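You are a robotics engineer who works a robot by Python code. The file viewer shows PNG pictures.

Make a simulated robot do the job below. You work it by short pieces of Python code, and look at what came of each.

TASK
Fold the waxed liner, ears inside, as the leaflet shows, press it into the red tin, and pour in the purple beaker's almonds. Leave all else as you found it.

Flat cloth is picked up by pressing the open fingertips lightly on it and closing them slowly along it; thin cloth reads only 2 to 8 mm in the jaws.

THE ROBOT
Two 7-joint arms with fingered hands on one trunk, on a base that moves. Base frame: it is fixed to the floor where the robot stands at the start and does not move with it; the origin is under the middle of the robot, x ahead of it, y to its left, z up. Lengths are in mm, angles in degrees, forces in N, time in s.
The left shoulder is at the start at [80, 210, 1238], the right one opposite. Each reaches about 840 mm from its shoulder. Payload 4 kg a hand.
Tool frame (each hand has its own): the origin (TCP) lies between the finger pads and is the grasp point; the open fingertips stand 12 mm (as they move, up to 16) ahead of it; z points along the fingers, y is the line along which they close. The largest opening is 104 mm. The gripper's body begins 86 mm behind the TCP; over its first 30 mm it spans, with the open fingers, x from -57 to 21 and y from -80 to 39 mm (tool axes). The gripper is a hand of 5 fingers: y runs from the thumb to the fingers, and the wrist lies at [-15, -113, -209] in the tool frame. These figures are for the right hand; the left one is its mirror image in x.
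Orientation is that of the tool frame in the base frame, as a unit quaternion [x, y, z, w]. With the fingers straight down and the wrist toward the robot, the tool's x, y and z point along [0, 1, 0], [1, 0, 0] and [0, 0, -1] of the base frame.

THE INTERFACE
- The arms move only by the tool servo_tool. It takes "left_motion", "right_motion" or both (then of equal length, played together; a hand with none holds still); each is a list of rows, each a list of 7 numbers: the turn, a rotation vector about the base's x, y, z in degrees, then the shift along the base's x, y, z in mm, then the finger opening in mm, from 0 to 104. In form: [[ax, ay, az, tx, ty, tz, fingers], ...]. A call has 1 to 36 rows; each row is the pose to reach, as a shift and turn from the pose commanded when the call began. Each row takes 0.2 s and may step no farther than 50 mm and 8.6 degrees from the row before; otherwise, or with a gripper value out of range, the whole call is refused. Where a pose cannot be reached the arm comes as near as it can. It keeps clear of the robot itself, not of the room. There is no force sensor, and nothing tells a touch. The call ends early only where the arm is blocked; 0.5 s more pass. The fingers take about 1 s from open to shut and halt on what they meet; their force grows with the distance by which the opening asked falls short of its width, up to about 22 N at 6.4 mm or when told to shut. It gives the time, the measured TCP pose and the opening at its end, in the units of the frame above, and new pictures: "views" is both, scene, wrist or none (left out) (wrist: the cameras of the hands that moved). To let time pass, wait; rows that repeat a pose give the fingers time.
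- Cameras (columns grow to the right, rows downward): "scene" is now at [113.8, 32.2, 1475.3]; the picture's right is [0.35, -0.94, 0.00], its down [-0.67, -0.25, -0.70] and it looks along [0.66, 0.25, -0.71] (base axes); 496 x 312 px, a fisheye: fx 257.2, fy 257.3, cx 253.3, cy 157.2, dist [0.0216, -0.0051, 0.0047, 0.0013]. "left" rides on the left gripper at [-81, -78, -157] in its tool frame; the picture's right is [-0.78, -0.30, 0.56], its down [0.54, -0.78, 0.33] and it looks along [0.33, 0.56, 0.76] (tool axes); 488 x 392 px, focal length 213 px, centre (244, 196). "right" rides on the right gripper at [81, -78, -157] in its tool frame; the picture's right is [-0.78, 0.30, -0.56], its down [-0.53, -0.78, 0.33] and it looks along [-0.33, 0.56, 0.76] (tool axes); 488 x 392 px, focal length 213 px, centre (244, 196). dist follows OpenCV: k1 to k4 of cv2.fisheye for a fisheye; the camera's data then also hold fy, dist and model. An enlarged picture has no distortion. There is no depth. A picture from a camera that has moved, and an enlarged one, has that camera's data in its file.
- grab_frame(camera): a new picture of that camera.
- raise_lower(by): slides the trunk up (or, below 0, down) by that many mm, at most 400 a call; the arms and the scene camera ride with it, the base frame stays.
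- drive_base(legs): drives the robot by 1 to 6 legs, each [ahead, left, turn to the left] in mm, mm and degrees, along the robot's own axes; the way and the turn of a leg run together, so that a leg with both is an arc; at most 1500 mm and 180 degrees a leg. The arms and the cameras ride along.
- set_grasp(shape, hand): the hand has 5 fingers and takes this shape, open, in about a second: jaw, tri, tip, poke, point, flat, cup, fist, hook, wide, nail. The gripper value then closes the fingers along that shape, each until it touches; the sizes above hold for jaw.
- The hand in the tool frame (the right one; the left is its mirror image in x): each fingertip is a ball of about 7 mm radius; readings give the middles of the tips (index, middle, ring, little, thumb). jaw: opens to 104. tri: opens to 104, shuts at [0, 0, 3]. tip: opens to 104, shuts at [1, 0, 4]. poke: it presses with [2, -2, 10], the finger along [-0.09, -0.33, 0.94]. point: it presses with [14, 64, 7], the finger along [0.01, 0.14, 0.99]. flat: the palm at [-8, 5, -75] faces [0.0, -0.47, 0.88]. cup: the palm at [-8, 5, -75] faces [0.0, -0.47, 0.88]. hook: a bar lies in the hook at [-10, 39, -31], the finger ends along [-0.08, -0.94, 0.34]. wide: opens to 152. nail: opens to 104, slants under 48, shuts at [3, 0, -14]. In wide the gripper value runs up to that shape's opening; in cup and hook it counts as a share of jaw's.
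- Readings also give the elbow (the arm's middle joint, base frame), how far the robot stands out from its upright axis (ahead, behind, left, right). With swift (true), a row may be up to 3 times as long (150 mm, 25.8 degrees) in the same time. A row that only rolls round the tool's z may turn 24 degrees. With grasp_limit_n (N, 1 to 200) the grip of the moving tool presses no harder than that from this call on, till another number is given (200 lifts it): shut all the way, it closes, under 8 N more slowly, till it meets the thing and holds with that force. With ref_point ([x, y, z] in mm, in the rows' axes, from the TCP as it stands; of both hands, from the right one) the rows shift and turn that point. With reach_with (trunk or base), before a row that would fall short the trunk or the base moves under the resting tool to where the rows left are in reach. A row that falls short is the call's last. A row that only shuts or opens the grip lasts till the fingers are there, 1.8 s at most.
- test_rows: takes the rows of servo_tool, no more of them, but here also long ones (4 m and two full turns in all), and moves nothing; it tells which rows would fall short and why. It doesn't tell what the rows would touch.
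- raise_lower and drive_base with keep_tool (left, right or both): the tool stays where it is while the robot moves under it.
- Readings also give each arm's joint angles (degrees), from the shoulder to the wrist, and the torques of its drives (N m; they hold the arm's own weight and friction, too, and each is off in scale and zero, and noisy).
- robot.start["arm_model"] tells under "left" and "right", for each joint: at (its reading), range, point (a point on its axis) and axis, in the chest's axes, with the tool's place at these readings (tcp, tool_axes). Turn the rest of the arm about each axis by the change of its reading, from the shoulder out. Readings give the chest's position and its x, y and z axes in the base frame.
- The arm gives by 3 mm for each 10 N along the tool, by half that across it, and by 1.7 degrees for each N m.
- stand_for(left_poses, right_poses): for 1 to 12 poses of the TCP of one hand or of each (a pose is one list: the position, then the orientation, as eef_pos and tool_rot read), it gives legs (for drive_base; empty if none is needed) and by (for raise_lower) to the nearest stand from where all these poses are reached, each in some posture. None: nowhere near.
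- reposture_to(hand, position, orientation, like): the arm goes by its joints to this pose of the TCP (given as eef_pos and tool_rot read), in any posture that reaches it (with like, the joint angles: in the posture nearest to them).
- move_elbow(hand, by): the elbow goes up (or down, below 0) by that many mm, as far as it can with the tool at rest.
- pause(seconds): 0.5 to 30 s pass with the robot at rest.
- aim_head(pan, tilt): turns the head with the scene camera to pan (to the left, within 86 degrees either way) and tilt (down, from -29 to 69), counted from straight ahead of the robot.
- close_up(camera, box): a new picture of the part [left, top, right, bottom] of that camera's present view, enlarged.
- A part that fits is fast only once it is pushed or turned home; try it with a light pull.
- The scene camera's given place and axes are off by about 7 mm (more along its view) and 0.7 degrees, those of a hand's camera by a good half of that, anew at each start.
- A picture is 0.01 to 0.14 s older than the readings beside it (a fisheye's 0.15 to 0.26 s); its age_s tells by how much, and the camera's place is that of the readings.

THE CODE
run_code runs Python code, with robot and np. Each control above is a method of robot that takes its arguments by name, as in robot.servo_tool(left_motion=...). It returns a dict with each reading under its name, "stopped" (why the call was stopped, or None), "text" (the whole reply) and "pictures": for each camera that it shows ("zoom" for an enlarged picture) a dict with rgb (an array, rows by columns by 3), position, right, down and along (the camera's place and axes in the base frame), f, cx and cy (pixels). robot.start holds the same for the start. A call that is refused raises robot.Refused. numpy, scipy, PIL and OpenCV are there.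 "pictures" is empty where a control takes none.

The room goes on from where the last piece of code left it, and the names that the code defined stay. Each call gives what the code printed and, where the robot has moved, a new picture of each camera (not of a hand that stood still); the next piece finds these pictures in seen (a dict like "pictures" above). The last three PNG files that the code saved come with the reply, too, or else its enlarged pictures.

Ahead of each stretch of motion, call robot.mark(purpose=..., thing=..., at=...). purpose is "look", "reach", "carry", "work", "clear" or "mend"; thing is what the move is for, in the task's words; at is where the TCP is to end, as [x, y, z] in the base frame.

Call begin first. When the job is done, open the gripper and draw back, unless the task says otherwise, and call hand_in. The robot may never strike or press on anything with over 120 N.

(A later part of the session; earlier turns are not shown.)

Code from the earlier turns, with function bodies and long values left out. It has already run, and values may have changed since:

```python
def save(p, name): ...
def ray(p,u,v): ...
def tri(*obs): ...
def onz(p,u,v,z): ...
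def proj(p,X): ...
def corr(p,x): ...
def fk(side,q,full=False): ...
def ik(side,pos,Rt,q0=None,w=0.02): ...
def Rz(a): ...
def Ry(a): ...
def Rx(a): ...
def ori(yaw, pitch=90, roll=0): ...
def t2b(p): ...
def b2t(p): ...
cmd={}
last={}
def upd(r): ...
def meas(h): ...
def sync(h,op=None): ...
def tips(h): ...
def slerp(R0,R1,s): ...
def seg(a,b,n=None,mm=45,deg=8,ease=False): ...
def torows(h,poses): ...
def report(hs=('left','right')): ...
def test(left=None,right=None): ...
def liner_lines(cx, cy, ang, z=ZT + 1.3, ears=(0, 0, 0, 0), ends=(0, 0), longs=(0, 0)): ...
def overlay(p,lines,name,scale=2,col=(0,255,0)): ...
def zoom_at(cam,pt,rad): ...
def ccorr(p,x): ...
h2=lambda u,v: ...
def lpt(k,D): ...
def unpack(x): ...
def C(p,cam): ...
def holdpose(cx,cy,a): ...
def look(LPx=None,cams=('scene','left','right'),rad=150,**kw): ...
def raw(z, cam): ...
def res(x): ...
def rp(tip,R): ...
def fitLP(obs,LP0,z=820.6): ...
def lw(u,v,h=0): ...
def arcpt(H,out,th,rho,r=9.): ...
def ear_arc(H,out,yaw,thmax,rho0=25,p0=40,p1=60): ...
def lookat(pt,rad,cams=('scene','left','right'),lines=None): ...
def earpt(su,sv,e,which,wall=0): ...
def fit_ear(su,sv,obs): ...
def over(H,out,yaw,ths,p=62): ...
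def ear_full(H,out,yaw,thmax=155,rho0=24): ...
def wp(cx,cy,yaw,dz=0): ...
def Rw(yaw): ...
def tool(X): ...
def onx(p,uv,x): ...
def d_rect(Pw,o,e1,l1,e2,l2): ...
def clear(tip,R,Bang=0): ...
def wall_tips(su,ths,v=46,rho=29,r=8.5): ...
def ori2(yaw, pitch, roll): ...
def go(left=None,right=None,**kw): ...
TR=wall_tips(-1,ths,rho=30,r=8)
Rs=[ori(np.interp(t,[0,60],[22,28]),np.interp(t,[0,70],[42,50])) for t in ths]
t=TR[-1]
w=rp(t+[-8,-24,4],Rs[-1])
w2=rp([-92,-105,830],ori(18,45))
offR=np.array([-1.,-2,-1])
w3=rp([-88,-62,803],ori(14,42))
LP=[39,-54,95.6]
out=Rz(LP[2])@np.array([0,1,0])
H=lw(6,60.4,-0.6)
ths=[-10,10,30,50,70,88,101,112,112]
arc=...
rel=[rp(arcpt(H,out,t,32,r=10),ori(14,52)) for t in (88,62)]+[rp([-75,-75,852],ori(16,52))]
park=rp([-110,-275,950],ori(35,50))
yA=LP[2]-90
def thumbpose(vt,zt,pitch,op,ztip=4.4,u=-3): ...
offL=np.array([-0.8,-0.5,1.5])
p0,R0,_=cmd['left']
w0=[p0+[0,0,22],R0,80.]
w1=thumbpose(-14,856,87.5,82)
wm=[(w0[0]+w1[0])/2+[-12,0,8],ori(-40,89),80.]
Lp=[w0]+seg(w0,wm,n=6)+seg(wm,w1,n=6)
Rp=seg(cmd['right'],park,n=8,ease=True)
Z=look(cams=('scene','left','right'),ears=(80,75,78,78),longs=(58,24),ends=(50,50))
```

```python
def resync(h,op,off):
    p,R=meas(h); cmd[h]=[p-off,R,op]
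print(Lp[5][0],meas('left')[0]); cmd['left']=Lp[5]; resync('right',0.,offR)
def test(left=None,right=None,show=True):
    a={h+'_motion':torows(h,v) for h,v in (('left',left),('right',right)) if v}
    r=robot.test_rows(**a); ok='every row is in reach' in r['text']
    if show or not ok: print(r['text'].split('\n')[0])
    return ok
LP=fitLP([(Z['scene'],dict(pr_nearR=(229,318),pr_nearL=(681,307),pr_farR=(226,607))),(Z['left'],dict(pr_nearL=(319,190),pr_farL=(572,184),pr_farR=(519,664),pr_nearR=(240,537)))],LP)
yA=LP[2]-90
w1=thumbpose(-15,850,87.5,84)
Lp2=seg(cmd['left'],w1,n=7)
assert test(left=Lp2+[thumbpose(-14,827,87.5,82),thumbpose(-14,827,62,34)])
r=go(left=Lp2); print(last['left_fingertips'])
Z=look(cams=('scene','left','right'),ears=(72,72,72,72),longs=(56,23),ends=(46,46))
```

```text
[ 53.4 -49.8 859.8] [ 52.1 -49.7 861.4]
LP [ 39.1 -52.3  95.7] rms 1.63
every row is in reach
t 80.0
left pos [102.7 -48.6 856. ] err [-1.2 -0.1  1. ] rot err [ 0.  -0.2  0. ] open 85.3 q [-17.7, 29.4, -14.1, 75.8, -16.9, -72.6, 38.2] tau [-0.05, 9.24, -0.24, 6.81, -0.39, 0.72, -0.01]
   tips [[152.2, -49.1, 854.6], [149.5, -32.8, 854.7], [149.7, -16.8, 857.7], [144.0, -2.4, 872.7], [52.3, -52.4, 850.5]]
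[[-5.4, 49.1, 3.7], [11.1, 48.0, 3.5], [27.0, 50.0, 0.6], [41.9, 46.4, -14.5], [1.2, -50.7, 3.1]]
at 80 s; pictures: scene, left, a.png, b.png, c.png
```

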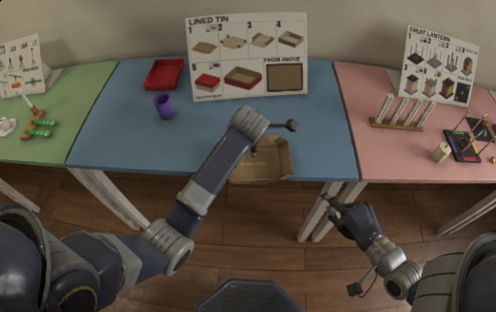

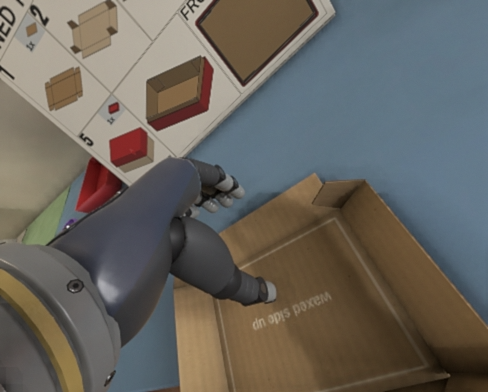

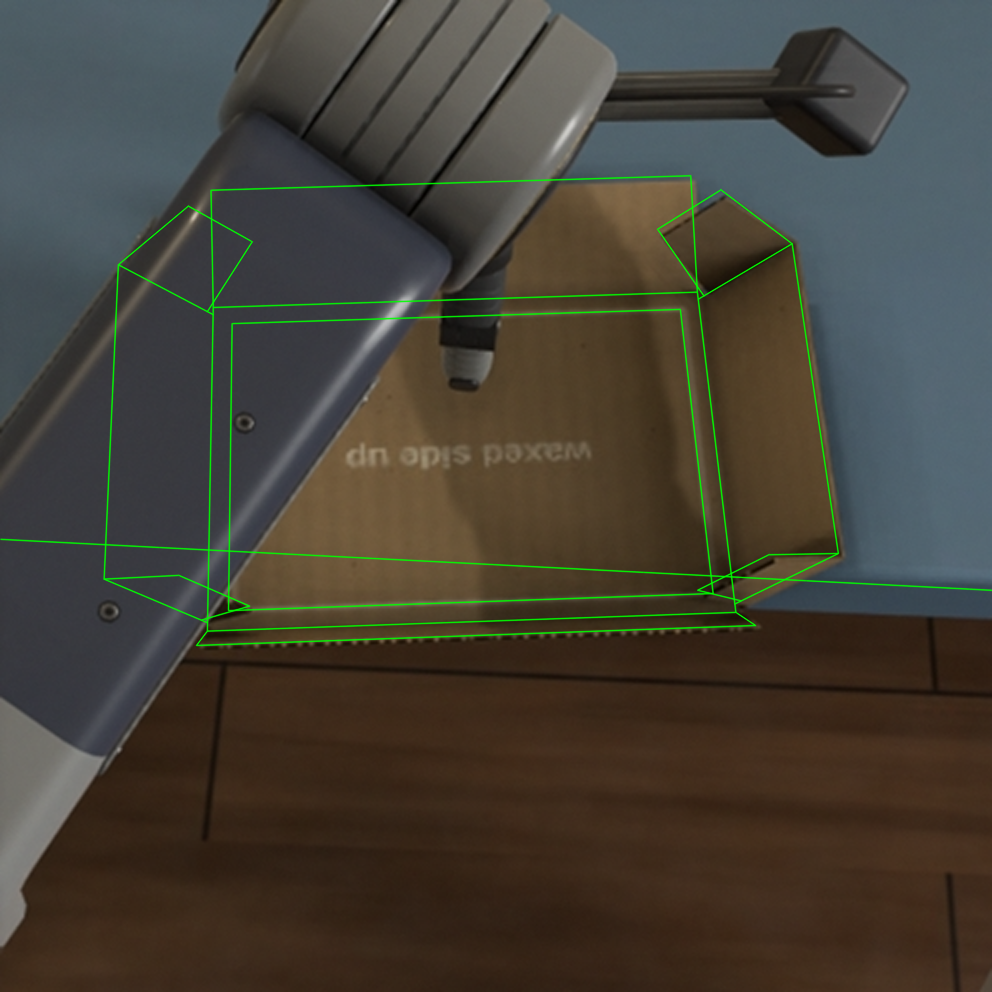

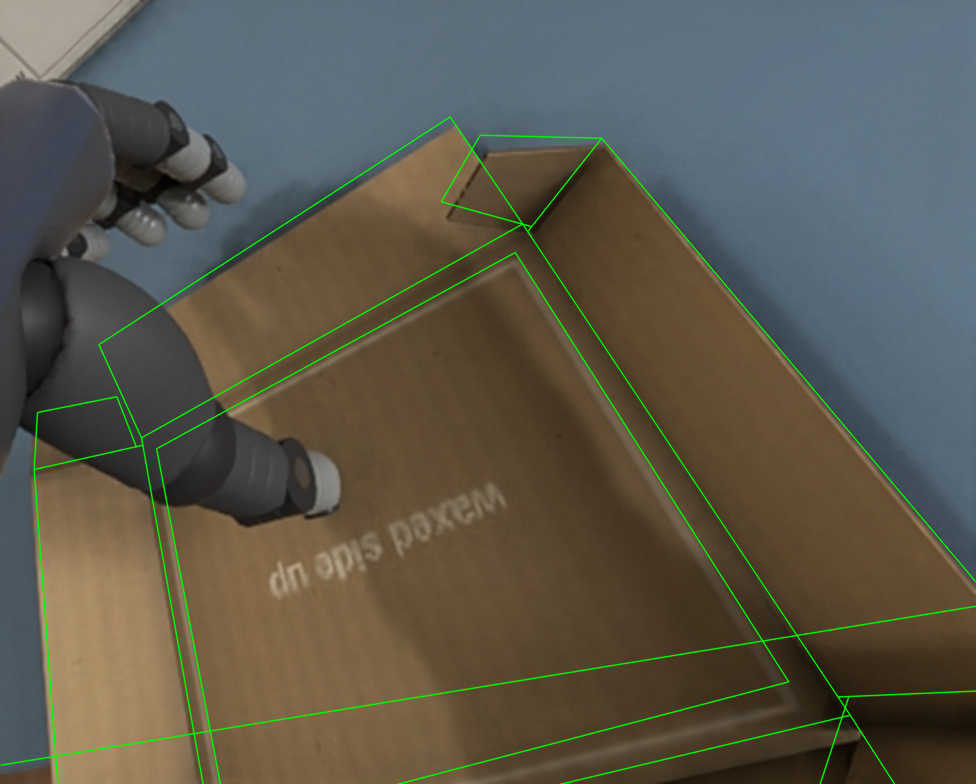

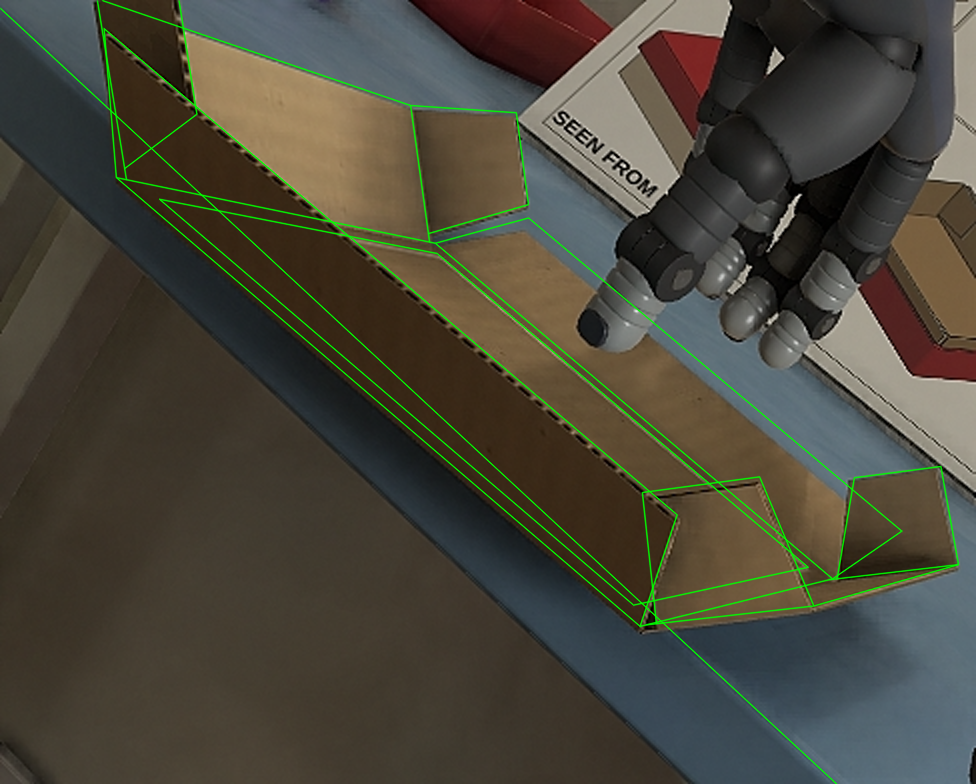

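```python
LP=[38.3,-53.3,95.7]; offL=np.array([-1.2,-0.3,1.0])
def Apose(th,rho,r,vt=-14,zt=827.0):
    t=np.radians(th); vo=60.4+rho*np.cos(t)+r*np.sin(t); z=820+rho*np.sin(t)-r*np.cos(t)
    dv=vo+vt; dz=z-zt
    return thumbpose(vt,zt,90-np.degrees(np.arctan2(dz,dv)),np.hypot(dv,dz)-14.2,ztip=3.4)
AP=[Apose(*a) for a in ((21,45.3,5.3),(32,44,6.5),(45,41,7.8),(60,36.5,8.2),(75,33.5,8.2),(90,32,8.2),(102,31,8.2),(113,31,8.2))]
print([round(a[2],1) for a in AP])
dn=[thumbpose(-14,838,87.3,84,3.4),thumbpose(-14,829,87.3,84,3.4),thumbpose(-14,827,87.3,81,3.4)]
robot.mark(purpose='work',thing='long wall of the waxed liner',at=list(t2b(AP[-1][0])))
r=go(left=dn+AP[:4]); print(last['left_fingertips'])
Z=look(cams=('scene','left','right'),ears=(72,72,72,72),longs=(56,60),ends=(46,46))
```

```text
[76.5, 73.6, 68.4, 60.4, 52.9, 45.9, 39.9, 34.4]
t 81.9
left pos [ 88.3 -54.4 843. ] err [-0.3 -3.3  3.4] rot err [ 0.  -0.  -0.1] open 57.0 q [-19.1, 18.5, -17.4, 81.3, -32.4, -60.3, 49.6] tau [-0.22, 4.49, -0.53, 5.1, -0.02, 0.29, -0.03]
   tips [[125.1, -57.0, 848.8], [123.5, -39.7, 849.0], [121.3, -24.3, 853.7], [118.9, -9.1, 865.9], [56.3, -57.3, 830.3]]
[[-6.1, 36.6, 4.5], [11.2, 36.7, 4.3], [26.8, 37.4, -0.4], [42.2, 39.8, -12.4], [0.2, -34.4, 3.4]]
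at 82 s; pictures: scene, left, a.png, b.png, c.png
```

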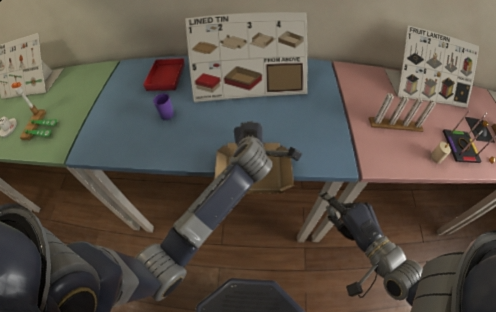

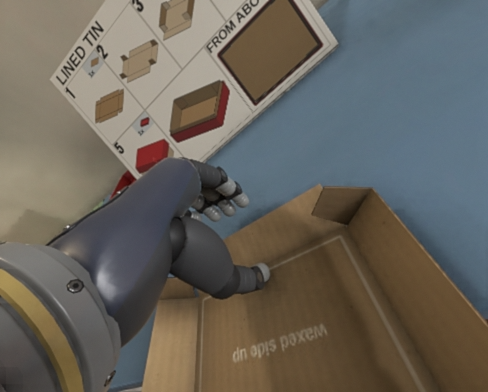

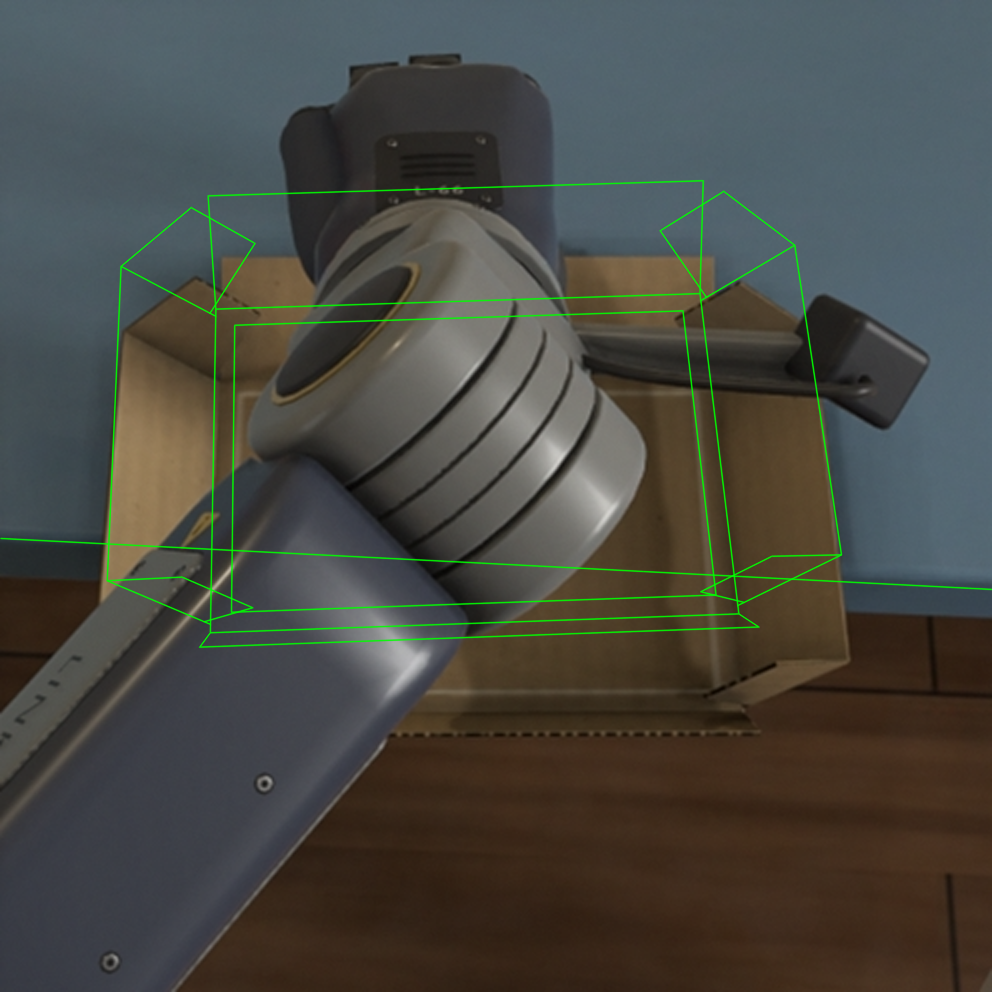

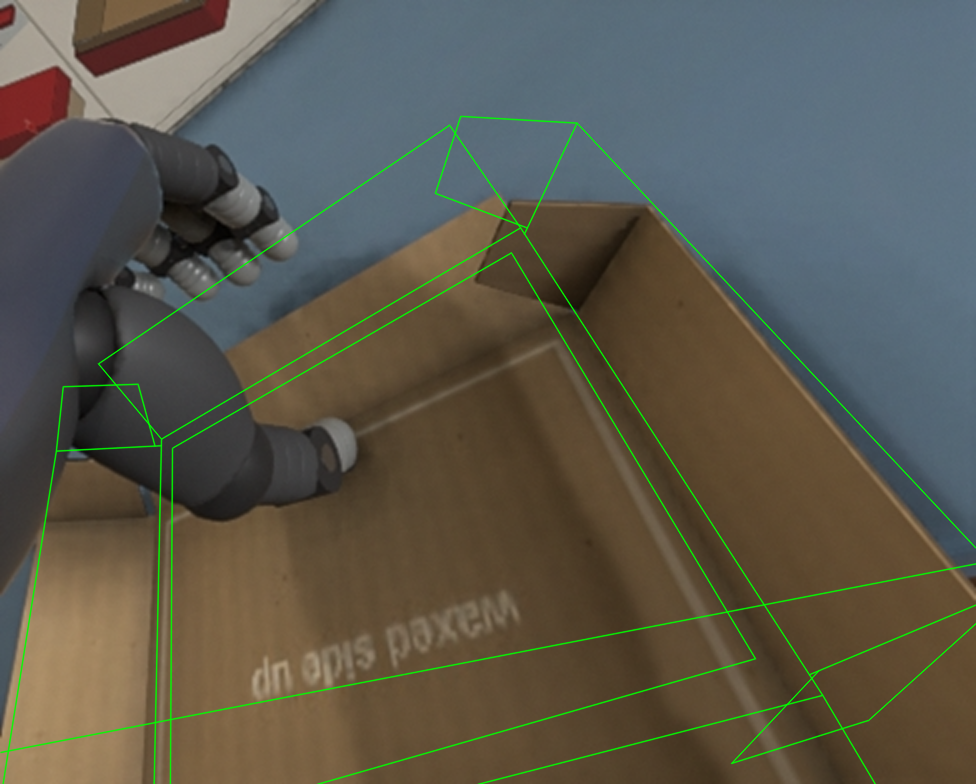

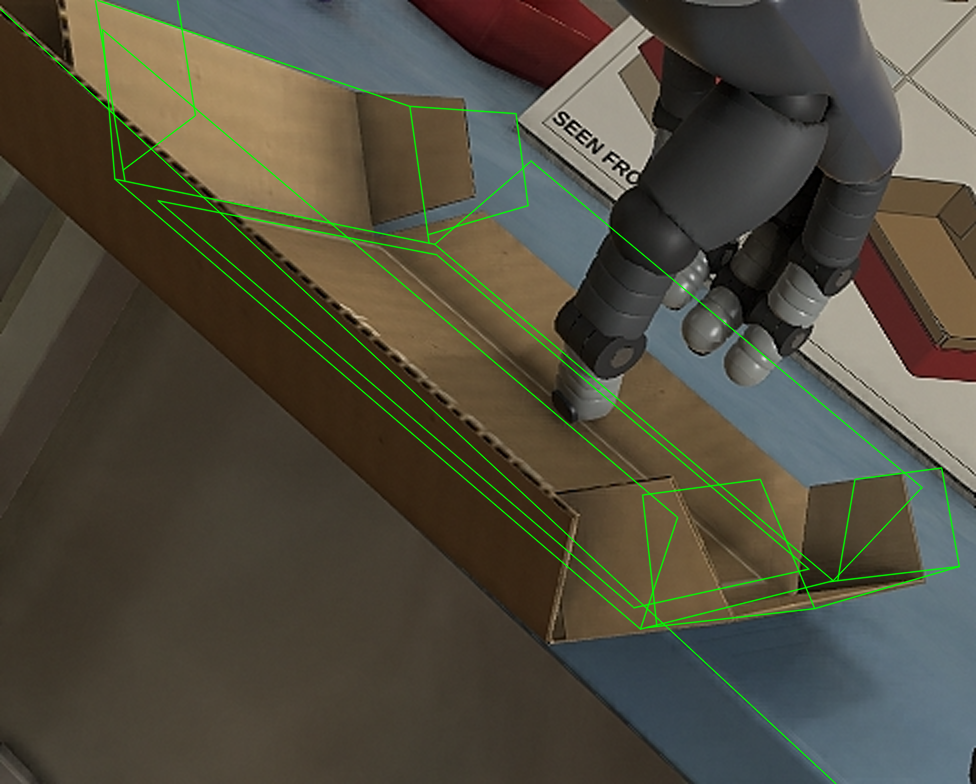

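```python
LP=fitLP([(Z['scene'],dict(pr_nearR=(243,394),pr_nearL=(700,394))),(Z['left'],dict(pr_nearL=(556,344),pr_nearR=(168,523)))],[5,-55,93])
print('thumb in liner coords',Rz(-LP[2])@(tips('left')[4]-[LP[0],LP[1],0]))
Z=look(cams=('scene','left','right'),ears=(72,72,72,72),longs=(56,20),ends=(46,46))
```

```text
LP [  6.7 -54.8  93.5] rms 2.65
thumb in liner coords [ -5.6 -49.3 830.3]
at 82 s; pictures: a.png, b.png, c.png
```

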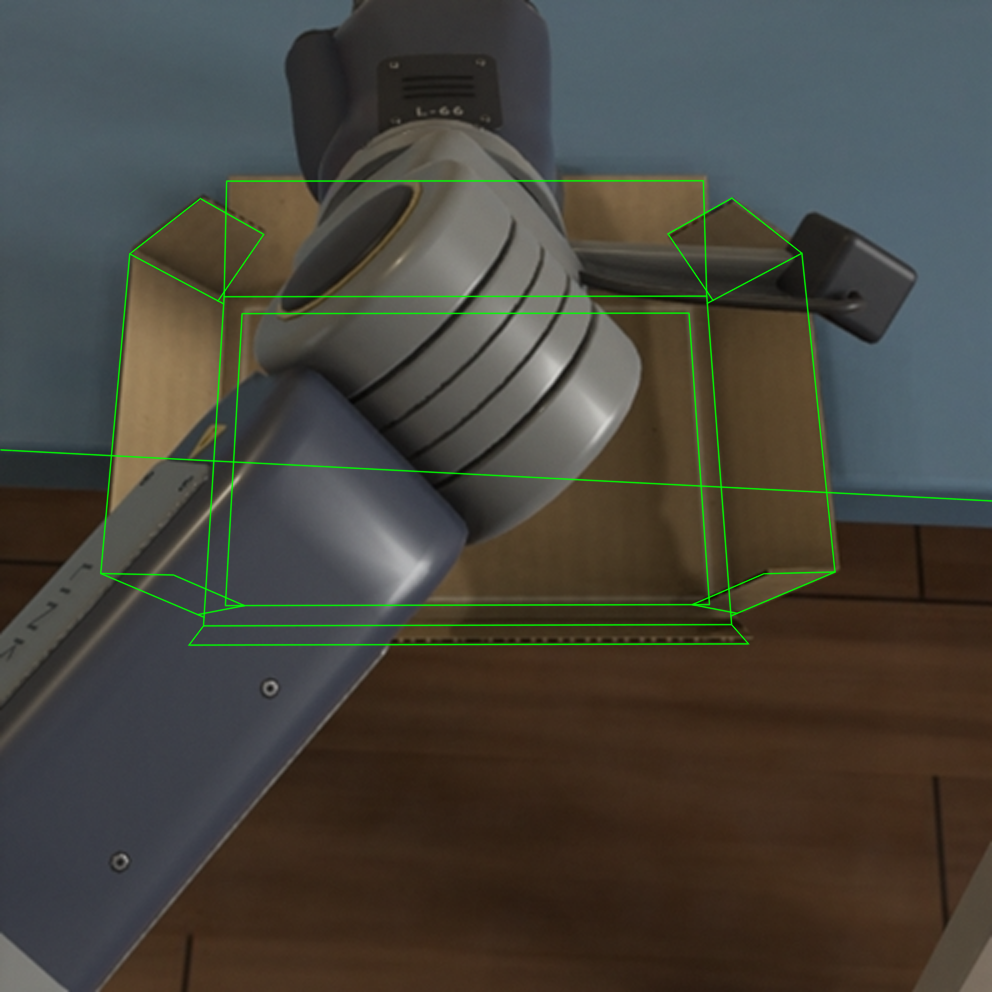

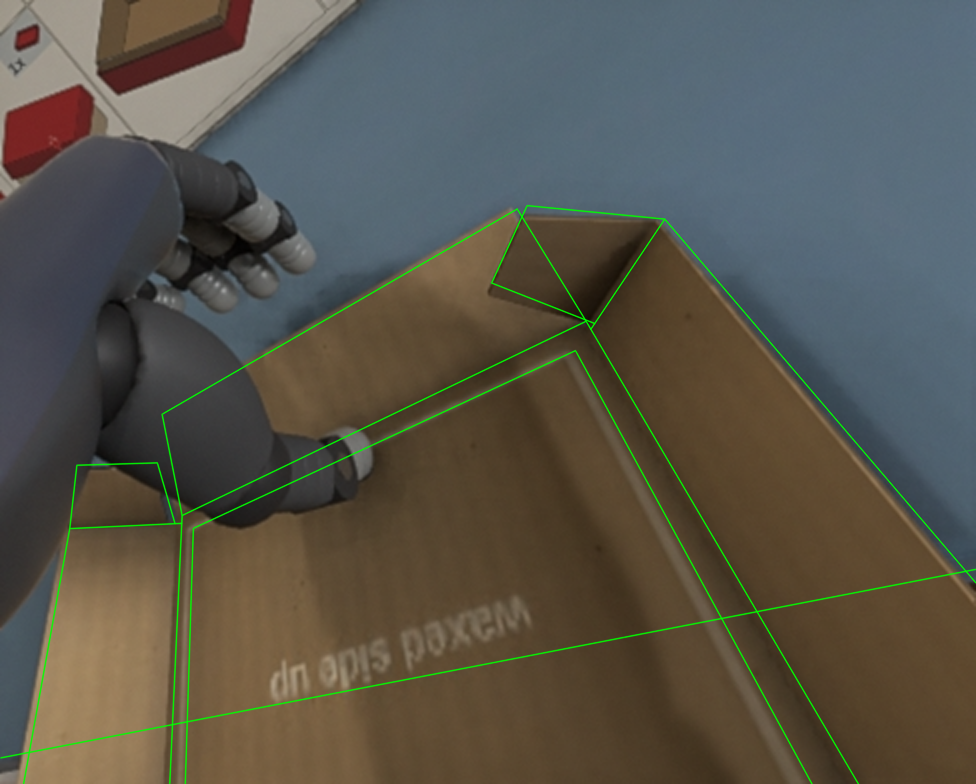

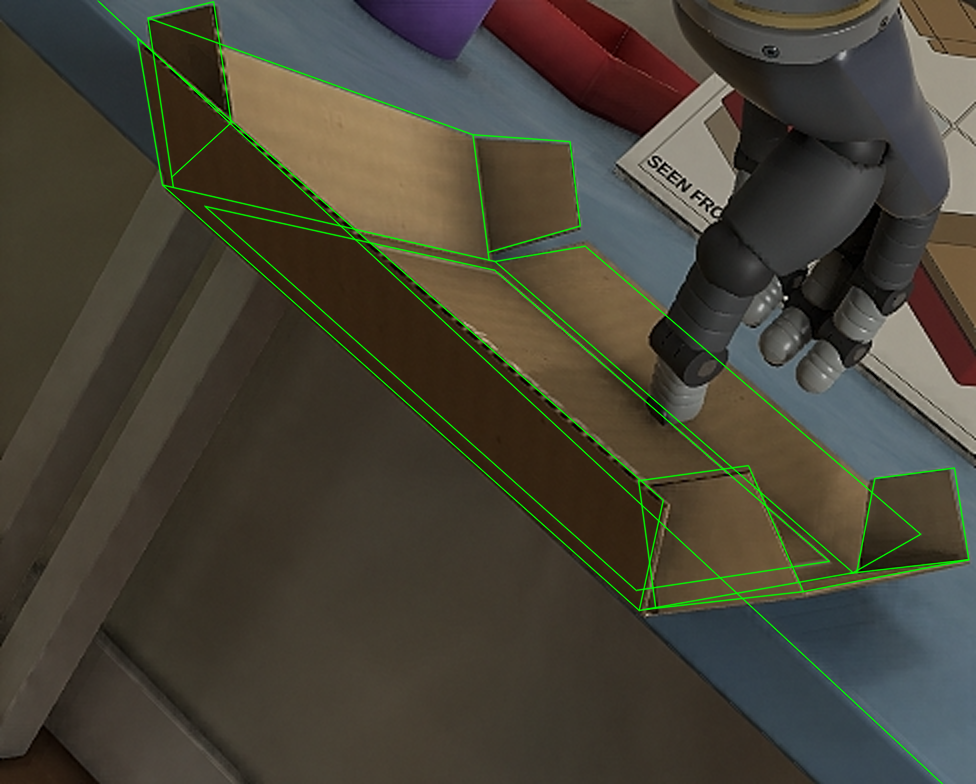

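```python
yA=LP[2]-90; offL=np.array([-0.8,-1.5,0.8])
robot.mark(purpose='mend',thing='waxed liner',at=list(t2b([130,-50,835])))
a=[thumbpose(-47,834,74.6,60.4,3.4),thumbpose(-43,834,81,60.4,3.4),thumbpose(-38,834,87,60.4,3.4)]
r=go(left=a)
b=[thumbpose(-28,833,87,76,3.4),thumbpose(-20,832,87,88,3.4),thumbpose(-20,829,87,88,3.4),thumbpose(-20,826.8,87,88,3.4)]
r=go(left=b); print(last['left_fingertips'])
Z=look(cams=('scene','left','right'),ears=(72,72,72,72),longs=(56,20),ends=(46,46))
```

```text
t 82.9
left pos [ 81.8 -52.8 840.4] err [-1.  -1.1  1.8] rot err [ 0.2 -0.1  0.4] open 60.4 q [-18.1, 25.0, -15.0, 78.7, -17.9, -70.6, 38.3] tau [0.09, 8.62, 0.01, 6.66, -0.25, 0.71, -0.06]
   tips [[118.9, -56.4, 837.9], [117.8, -39.1, 838.1], [117.2, -23.5, 842.9], [117.9, -8.1, 855.1], [43.1, -54.8, 835.6]]
t 84.1
left pos [ 76.5 -53.4 833.9] err [-2.1 -1.5  1.8] rot err [ 0.2 -0.1  0.3] open 89.4 q [-18.2, 23.8, -15.1, 79.1, -18.4, -70.0, 38.8] tau [0.17, 7.43, -0.08, 5.28, -0.1, 0.6, -0.08]
   tips [[128.0, -56.1, 833.0], [126.1, -39.0, 833.5], [125.7, -22.3, 836.9], [123.2, -7.1, 852.6], [24.4, -57.7, 827.1]]
[[-6.1, 51.1, 3.7], [11.1, 50.4, 3.2], [27.8, 51.3, -0.1], [43.2, 50.6, -15.8], [-0.9, -52.5, 3.9]]
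at 84 s; pictures: scene, left, a.png, b.png, c.png
```

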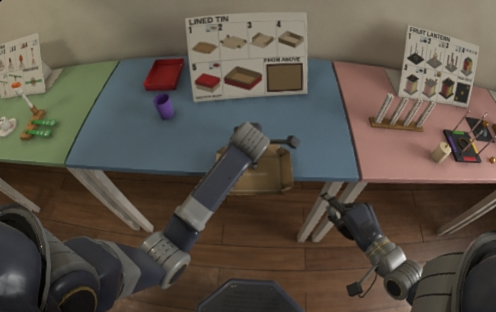

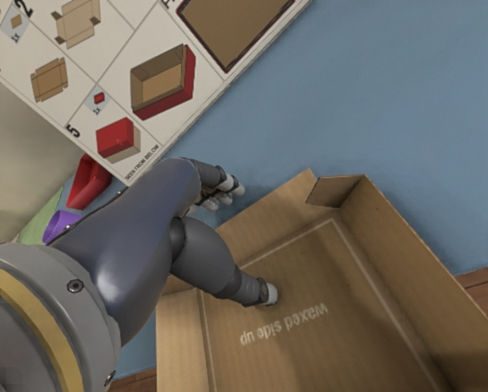

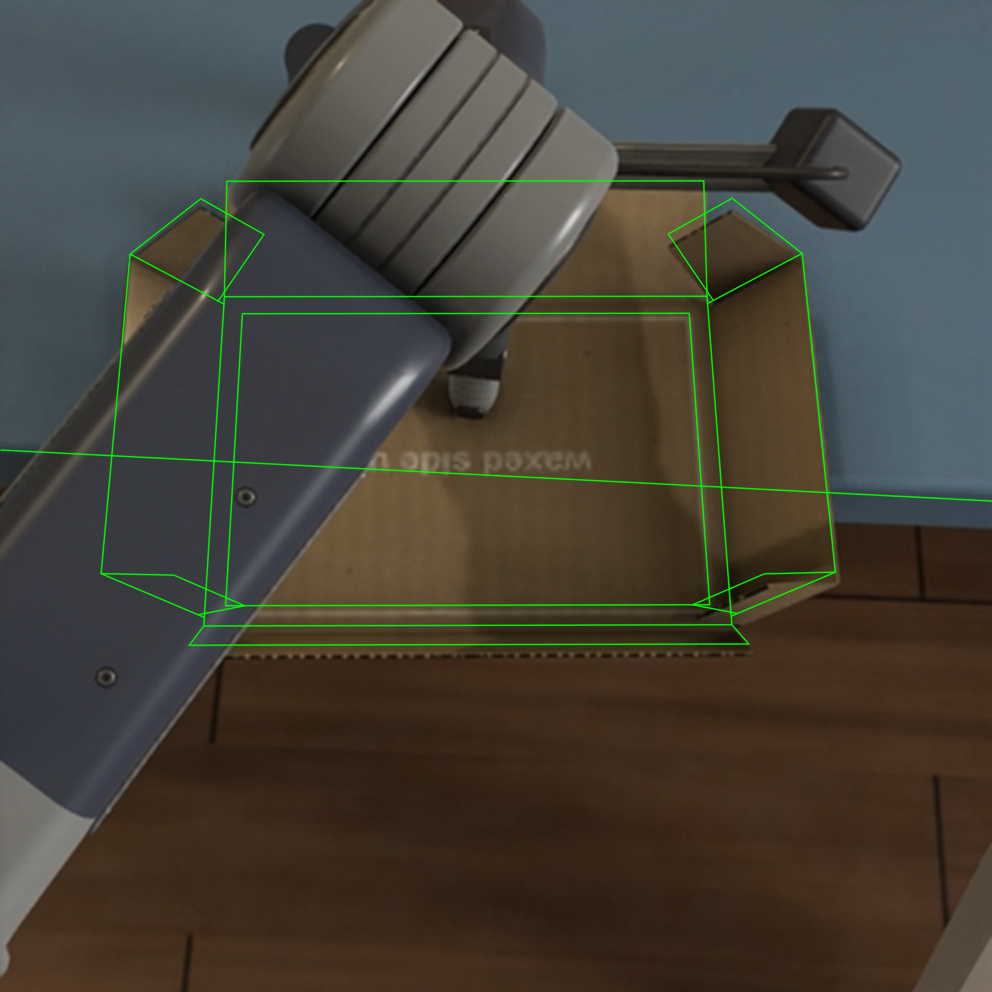

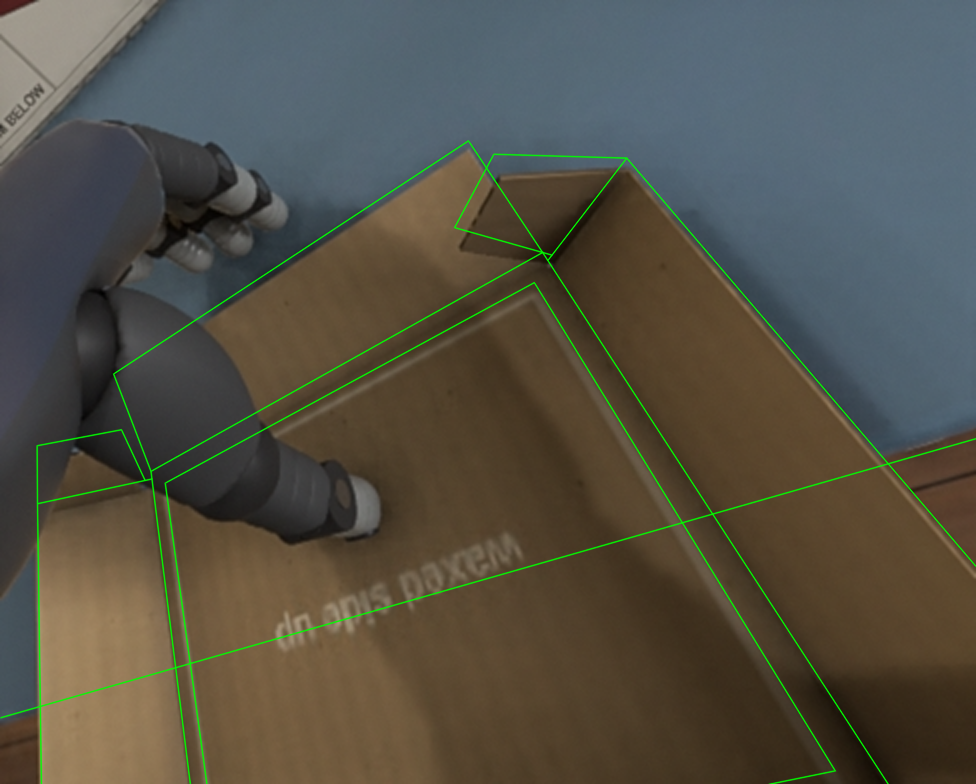

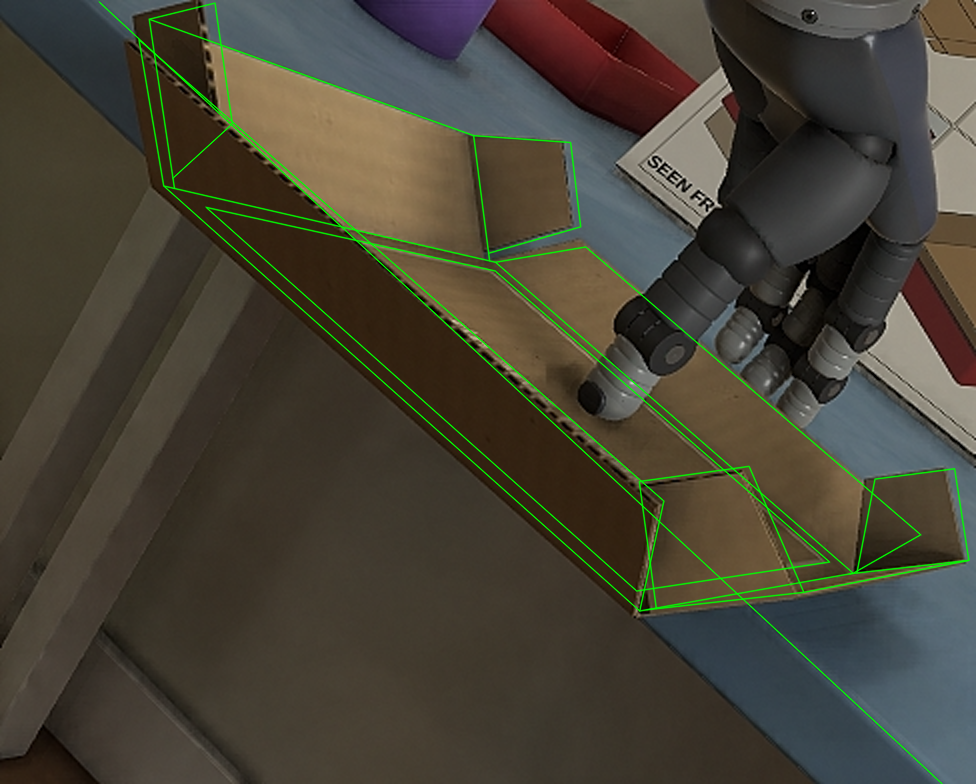

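```python
p0,R0,o0=cmd['left']; w=[p0+[0,0,-1.6],R0,o0]; tgt=[w[0]+[64,4,0],R0,o0]
robot.mark(purpose='mend',thing='waxed liner',at=list(t2b(tgt[0])))
r=go(left=[w]+seg(w,tgt,n=6,ease=True)); print(last['left_fingertips'])
LP=[64,-51,93.5]
Z=look(cams=('scene','left','right'),ears=(72,72,72,72),longs=(56,20),ends=(46,46))
```

```text
t 85.9
left pos [139.6 -49.5 834.8] err [-3.  -1.6  4.3] rot err [0.  0.3 0.3] open 87.5 q [-16.7, 34.4, -13.4, 63.9, -14.9, -64.3, 36.2] tau [0.87, 8.57, 0.13, 5.48, -0.33, 0.69, -0.05]
   tips [[191.1, -52.2, 833.5], [189.2, -35.1, 834.0], [188.8, -18.4, 837.3], [187.2, -3.3, 853.1], [87.5, -53.9, 828.5]]
[[-6.1, 51.1, 3.7], [11.1, 50.4, 3.2], [27.8, 51.3, -0.1], [43.0, 51.4, -15.9], [-0.9, -52.5, 3.9]]
at 86 s; pictures: scene, left, a.png, b.png, c.png
```

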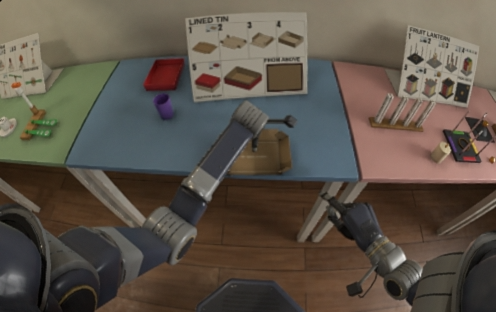

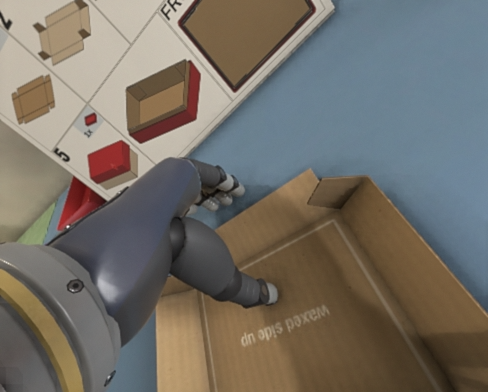

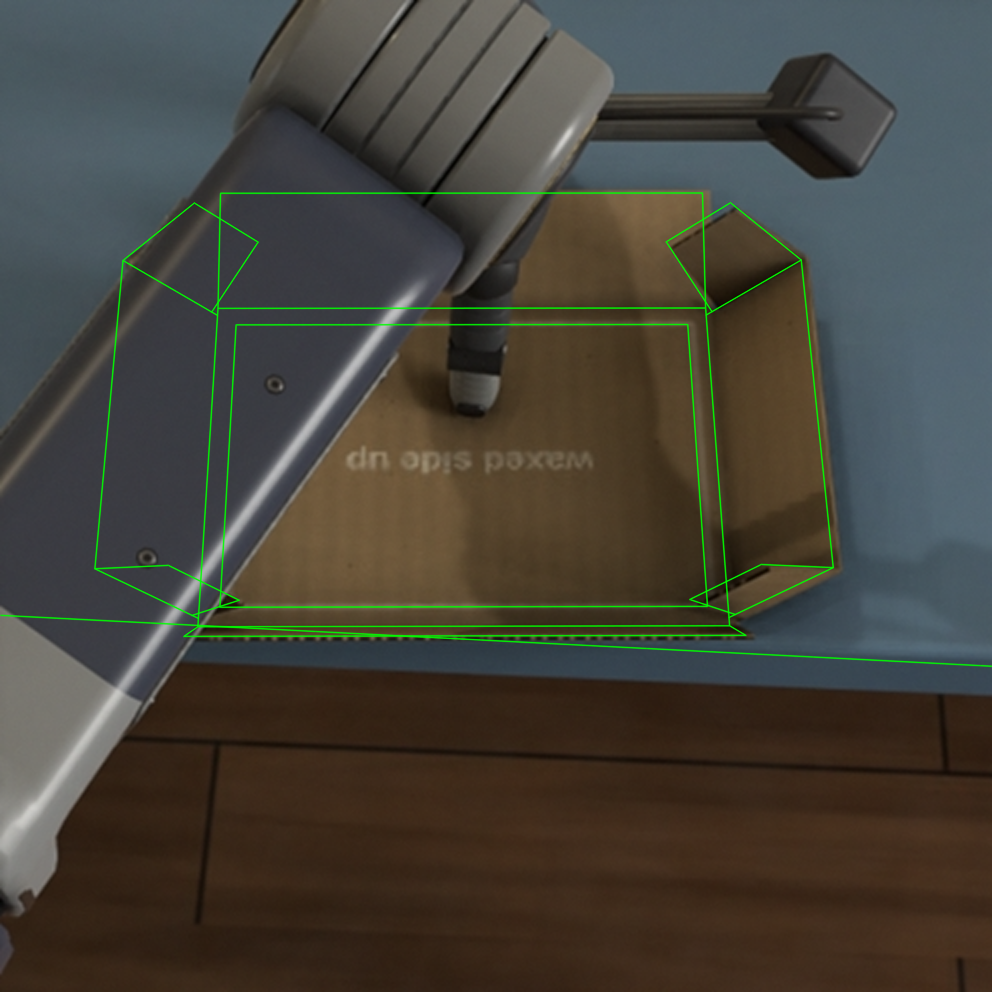

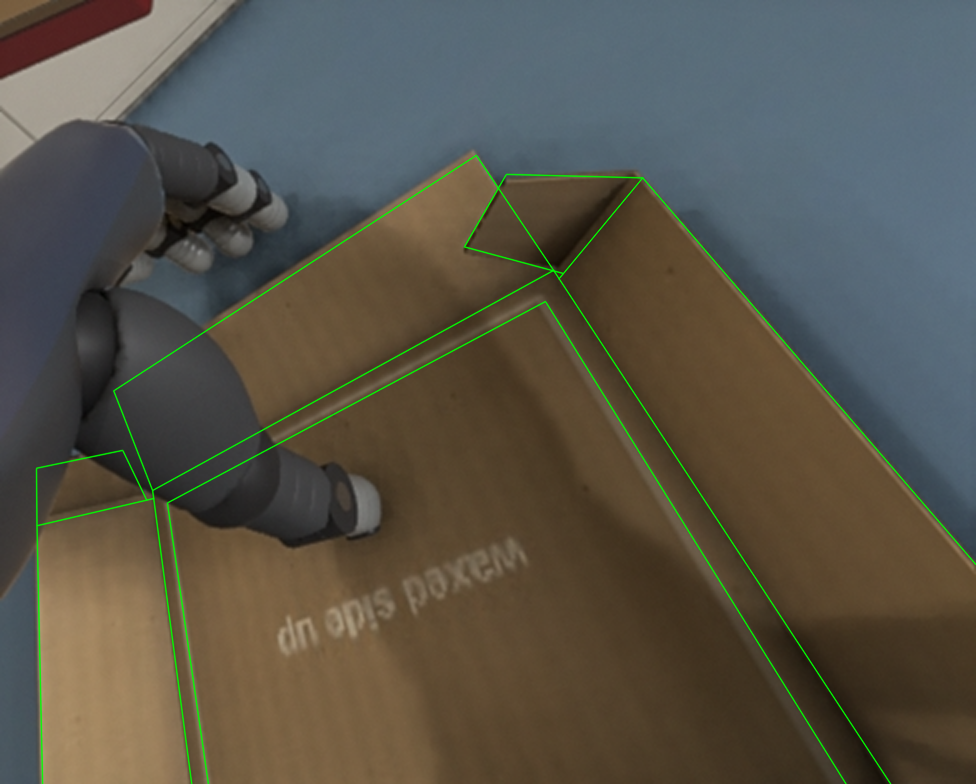

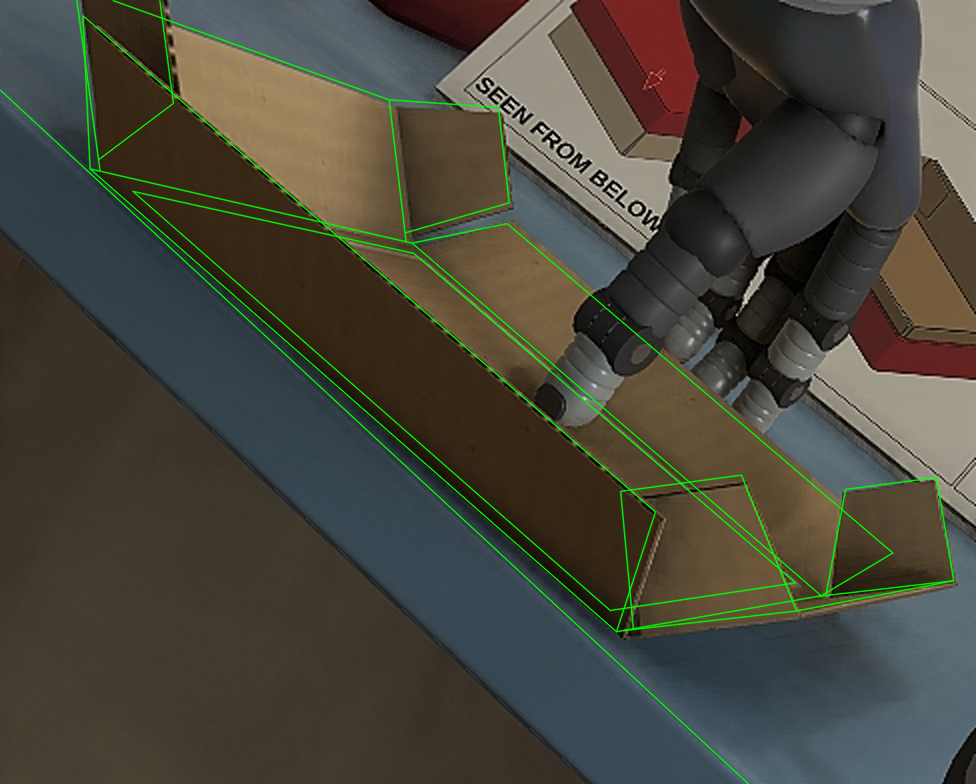

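```python
LP=[65,-53,93.5]; yA=3.5
T0=cmd['left'][0]+cmd['left'][1]@np.array([0,-(88/2+7.2),3.4])+[0,0,-1.4]   # commanded thumb point
def tp(pitch,op,dx=0,dz=0):
    R=ori(yA,pitch); return [T0+[dx,0,dz]-R@np.array([0,-(op/2+7.2),3.4]),R,float(op)]
def lagged(seq):
    out=[];o=cmd['left'][2]
    for p,R,op in seq: out.append([p,R,o]); o=op
    return out+[seq[-1]]
robot.mark(purpose='work',thing='long wall of the waxed liner',at=list(t2b(tp(89,62)[0])))
r=go(left=lagged([tp(89.3,88),tp(89.3,82),tp(89.3,76),tp(89.3,70),tp(89,66)])); print(last['left_fingertips'])
Z=look(cams=('scene','left','right'),ears=(72,72,72,72),longs=(56,20),ends=(46,46))
```

```text
t 87.6
left pos [132.5 -50.5 832.2] err [ 0.7 -1.9  5.1] rot err [-0.2 -0.1  0.2] open 39.7 q [-16.8, 33.8, -13.0, 65.0, -13.7, -65.9, 35.5] tau [0.29, 6.44, -0.45, 4.59, 0.05, 0.01, -0.06]
   tips [[159.5, -54.1, 828.1], [160.8, -38.2, 829.6], [160.3, -21.8, 832.4], [162.1, -6.8, 844.7], [114.5, -52.2, 830.2]]
[[-5.3, 26.7, 4.6], [10.5, 29.0, 3.1], [26.9, 29.6, 0.3], [41.7, 32.6, -12.0], [-0.5, -18.1, 1.7]]
at 88 s; pictures: scene, left, a.png, b.png, c.png
```

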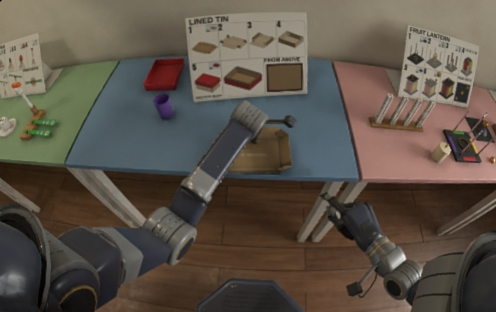

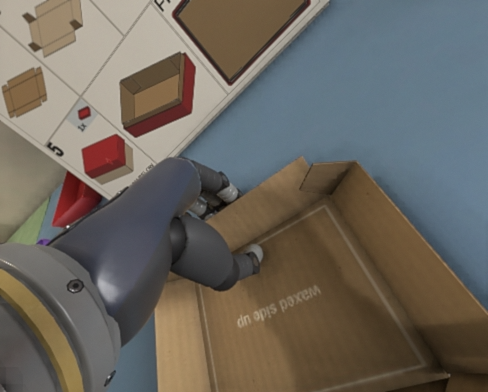

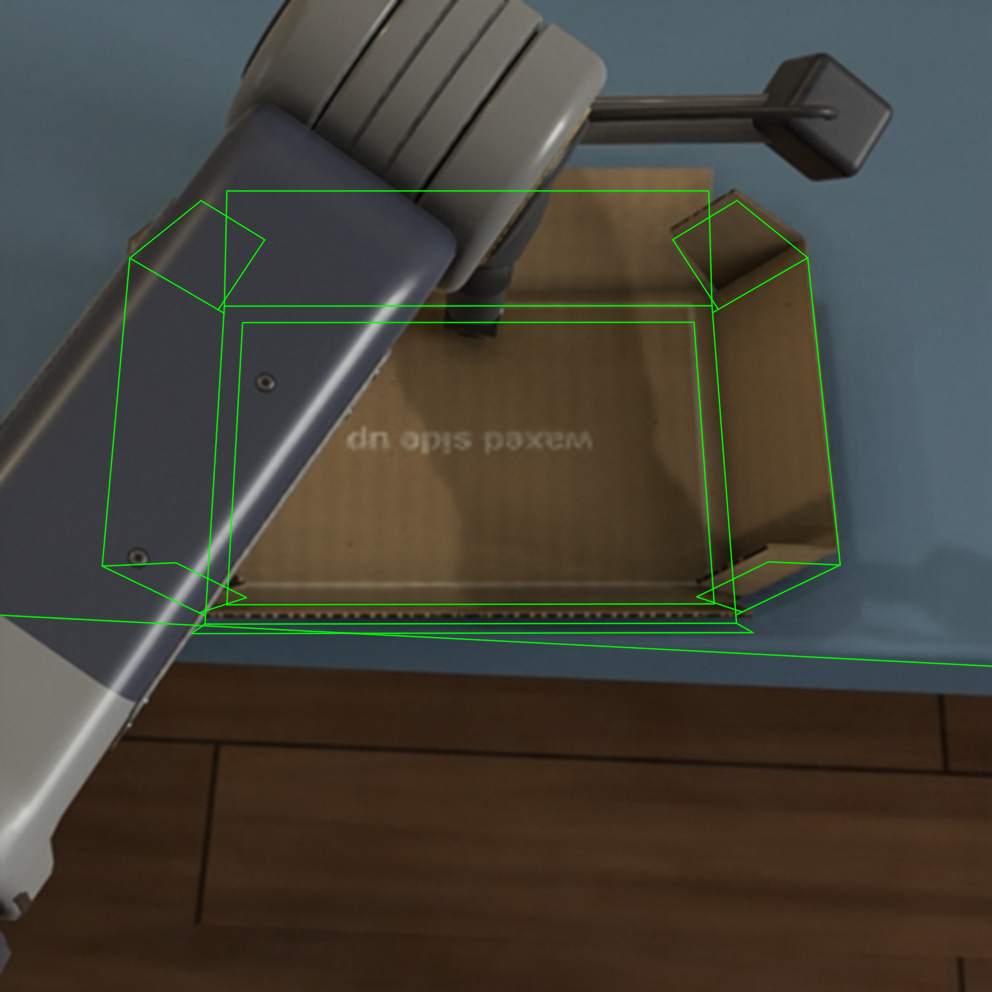

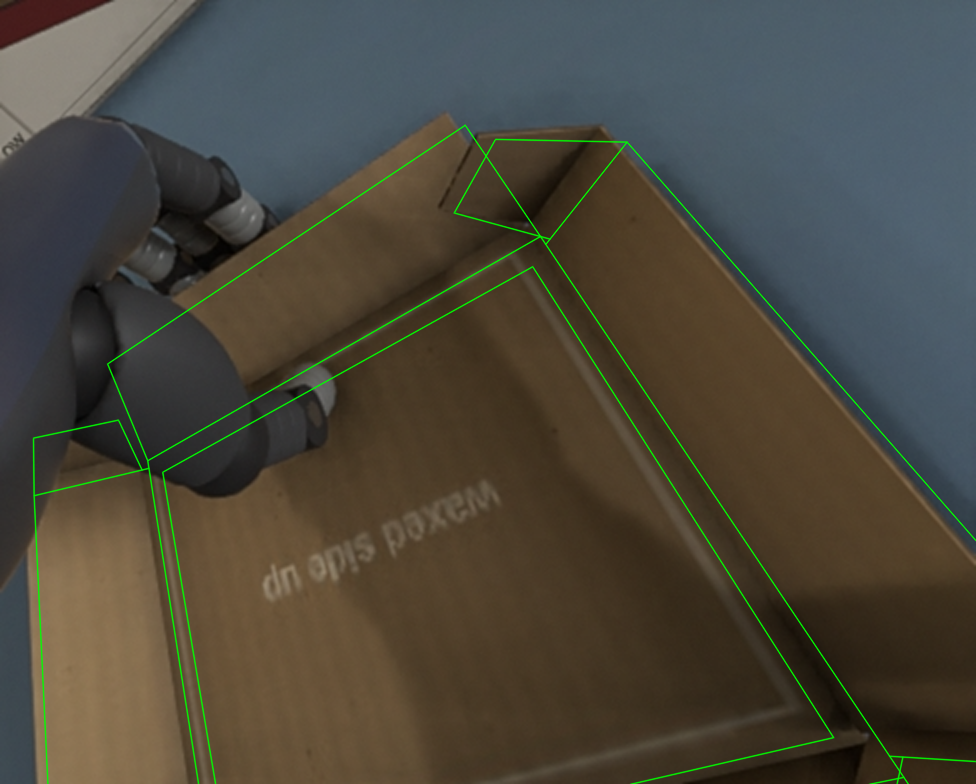

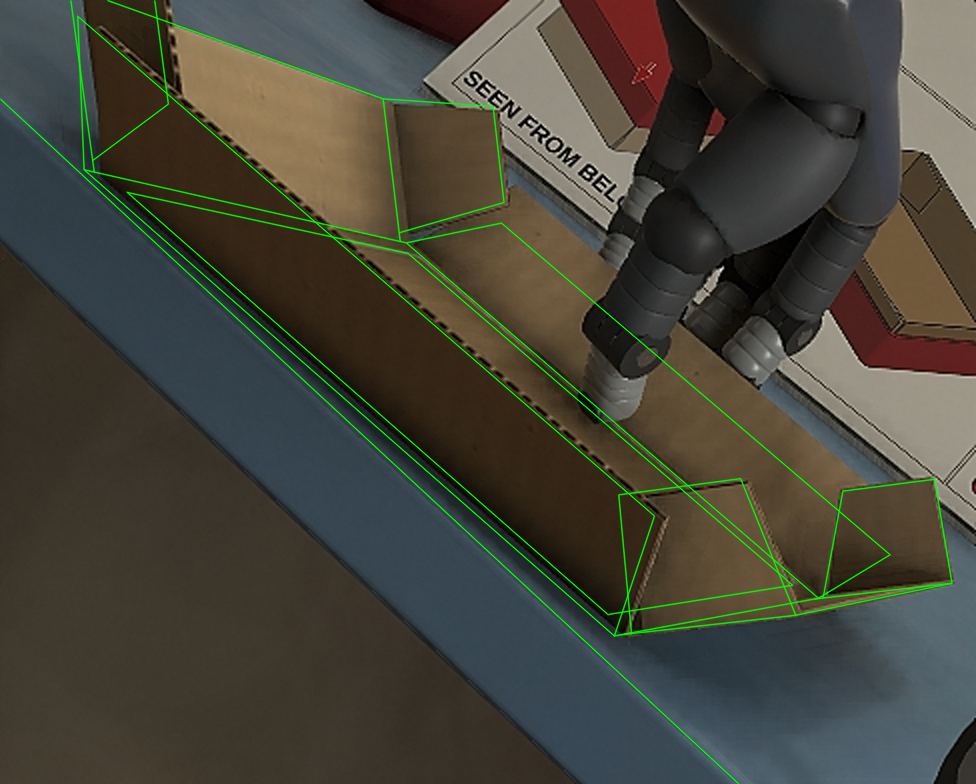

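```python
err=meas('left')[0]-cmd['left'][0]
Tc=cmd['left'][0]+cmd['left'][1]@np.array([0,-18.1,2.0]); Tc[2]+=0.3; print(Tc)
def tq(pitch,op,yt):
    R=ori(yA,pitch); return [Tc-R@np.array([0,yt,2.2]),R,float(op)]
seq=[tq(83,36,-18),tq(77,30,-17),tq(72,23,-15.5),tq(68,16,-13.5),tq(67,10,-12),tq(67,10,-12)]
robot.mark(purpose='work',thing='long wall of the waxed liner',at=list(t2b(seq[-1][0])))
r=go(left=seq); print(last['left_fingertips'])
LP=[72,-52.5,93.5]
Z=look(cams=('scene','left','right'),ears=(72,110,72,110),longs=(56,108),ends=(46,46))
```

```text
[113.7 -49.7 825.1]
t 89.4
left pos [123.1 -49.7 835.3] err [-0.8 -0.6  3.5] rot err [-0.1 -0.4  0.1] open 14.5 q [-17.7, 19.3, -17.0, 74.4, -39.5, -48.6, 54.7] tau [0.35, 5.36, -0.26, 4.89, 0.03, 0.43, -0.12]
   tips [[134.3, -56.0, 837.9], [134.0, -38.2, 838.2], [134.5, -21.1, 841.7], [143.8, -5.8, 859.1], [122.4, -51.8, 836.9]]
[[-7.1, 10.9, 1.9], [10.7, 11.8, 1.9], [27.8, 14.7, -0.7], [42.4, 31.0, -12.6], [-2.1, -0.1, -1.8]]
at 89 s; pictures: scene, left, a.png, b.png, c.png
```

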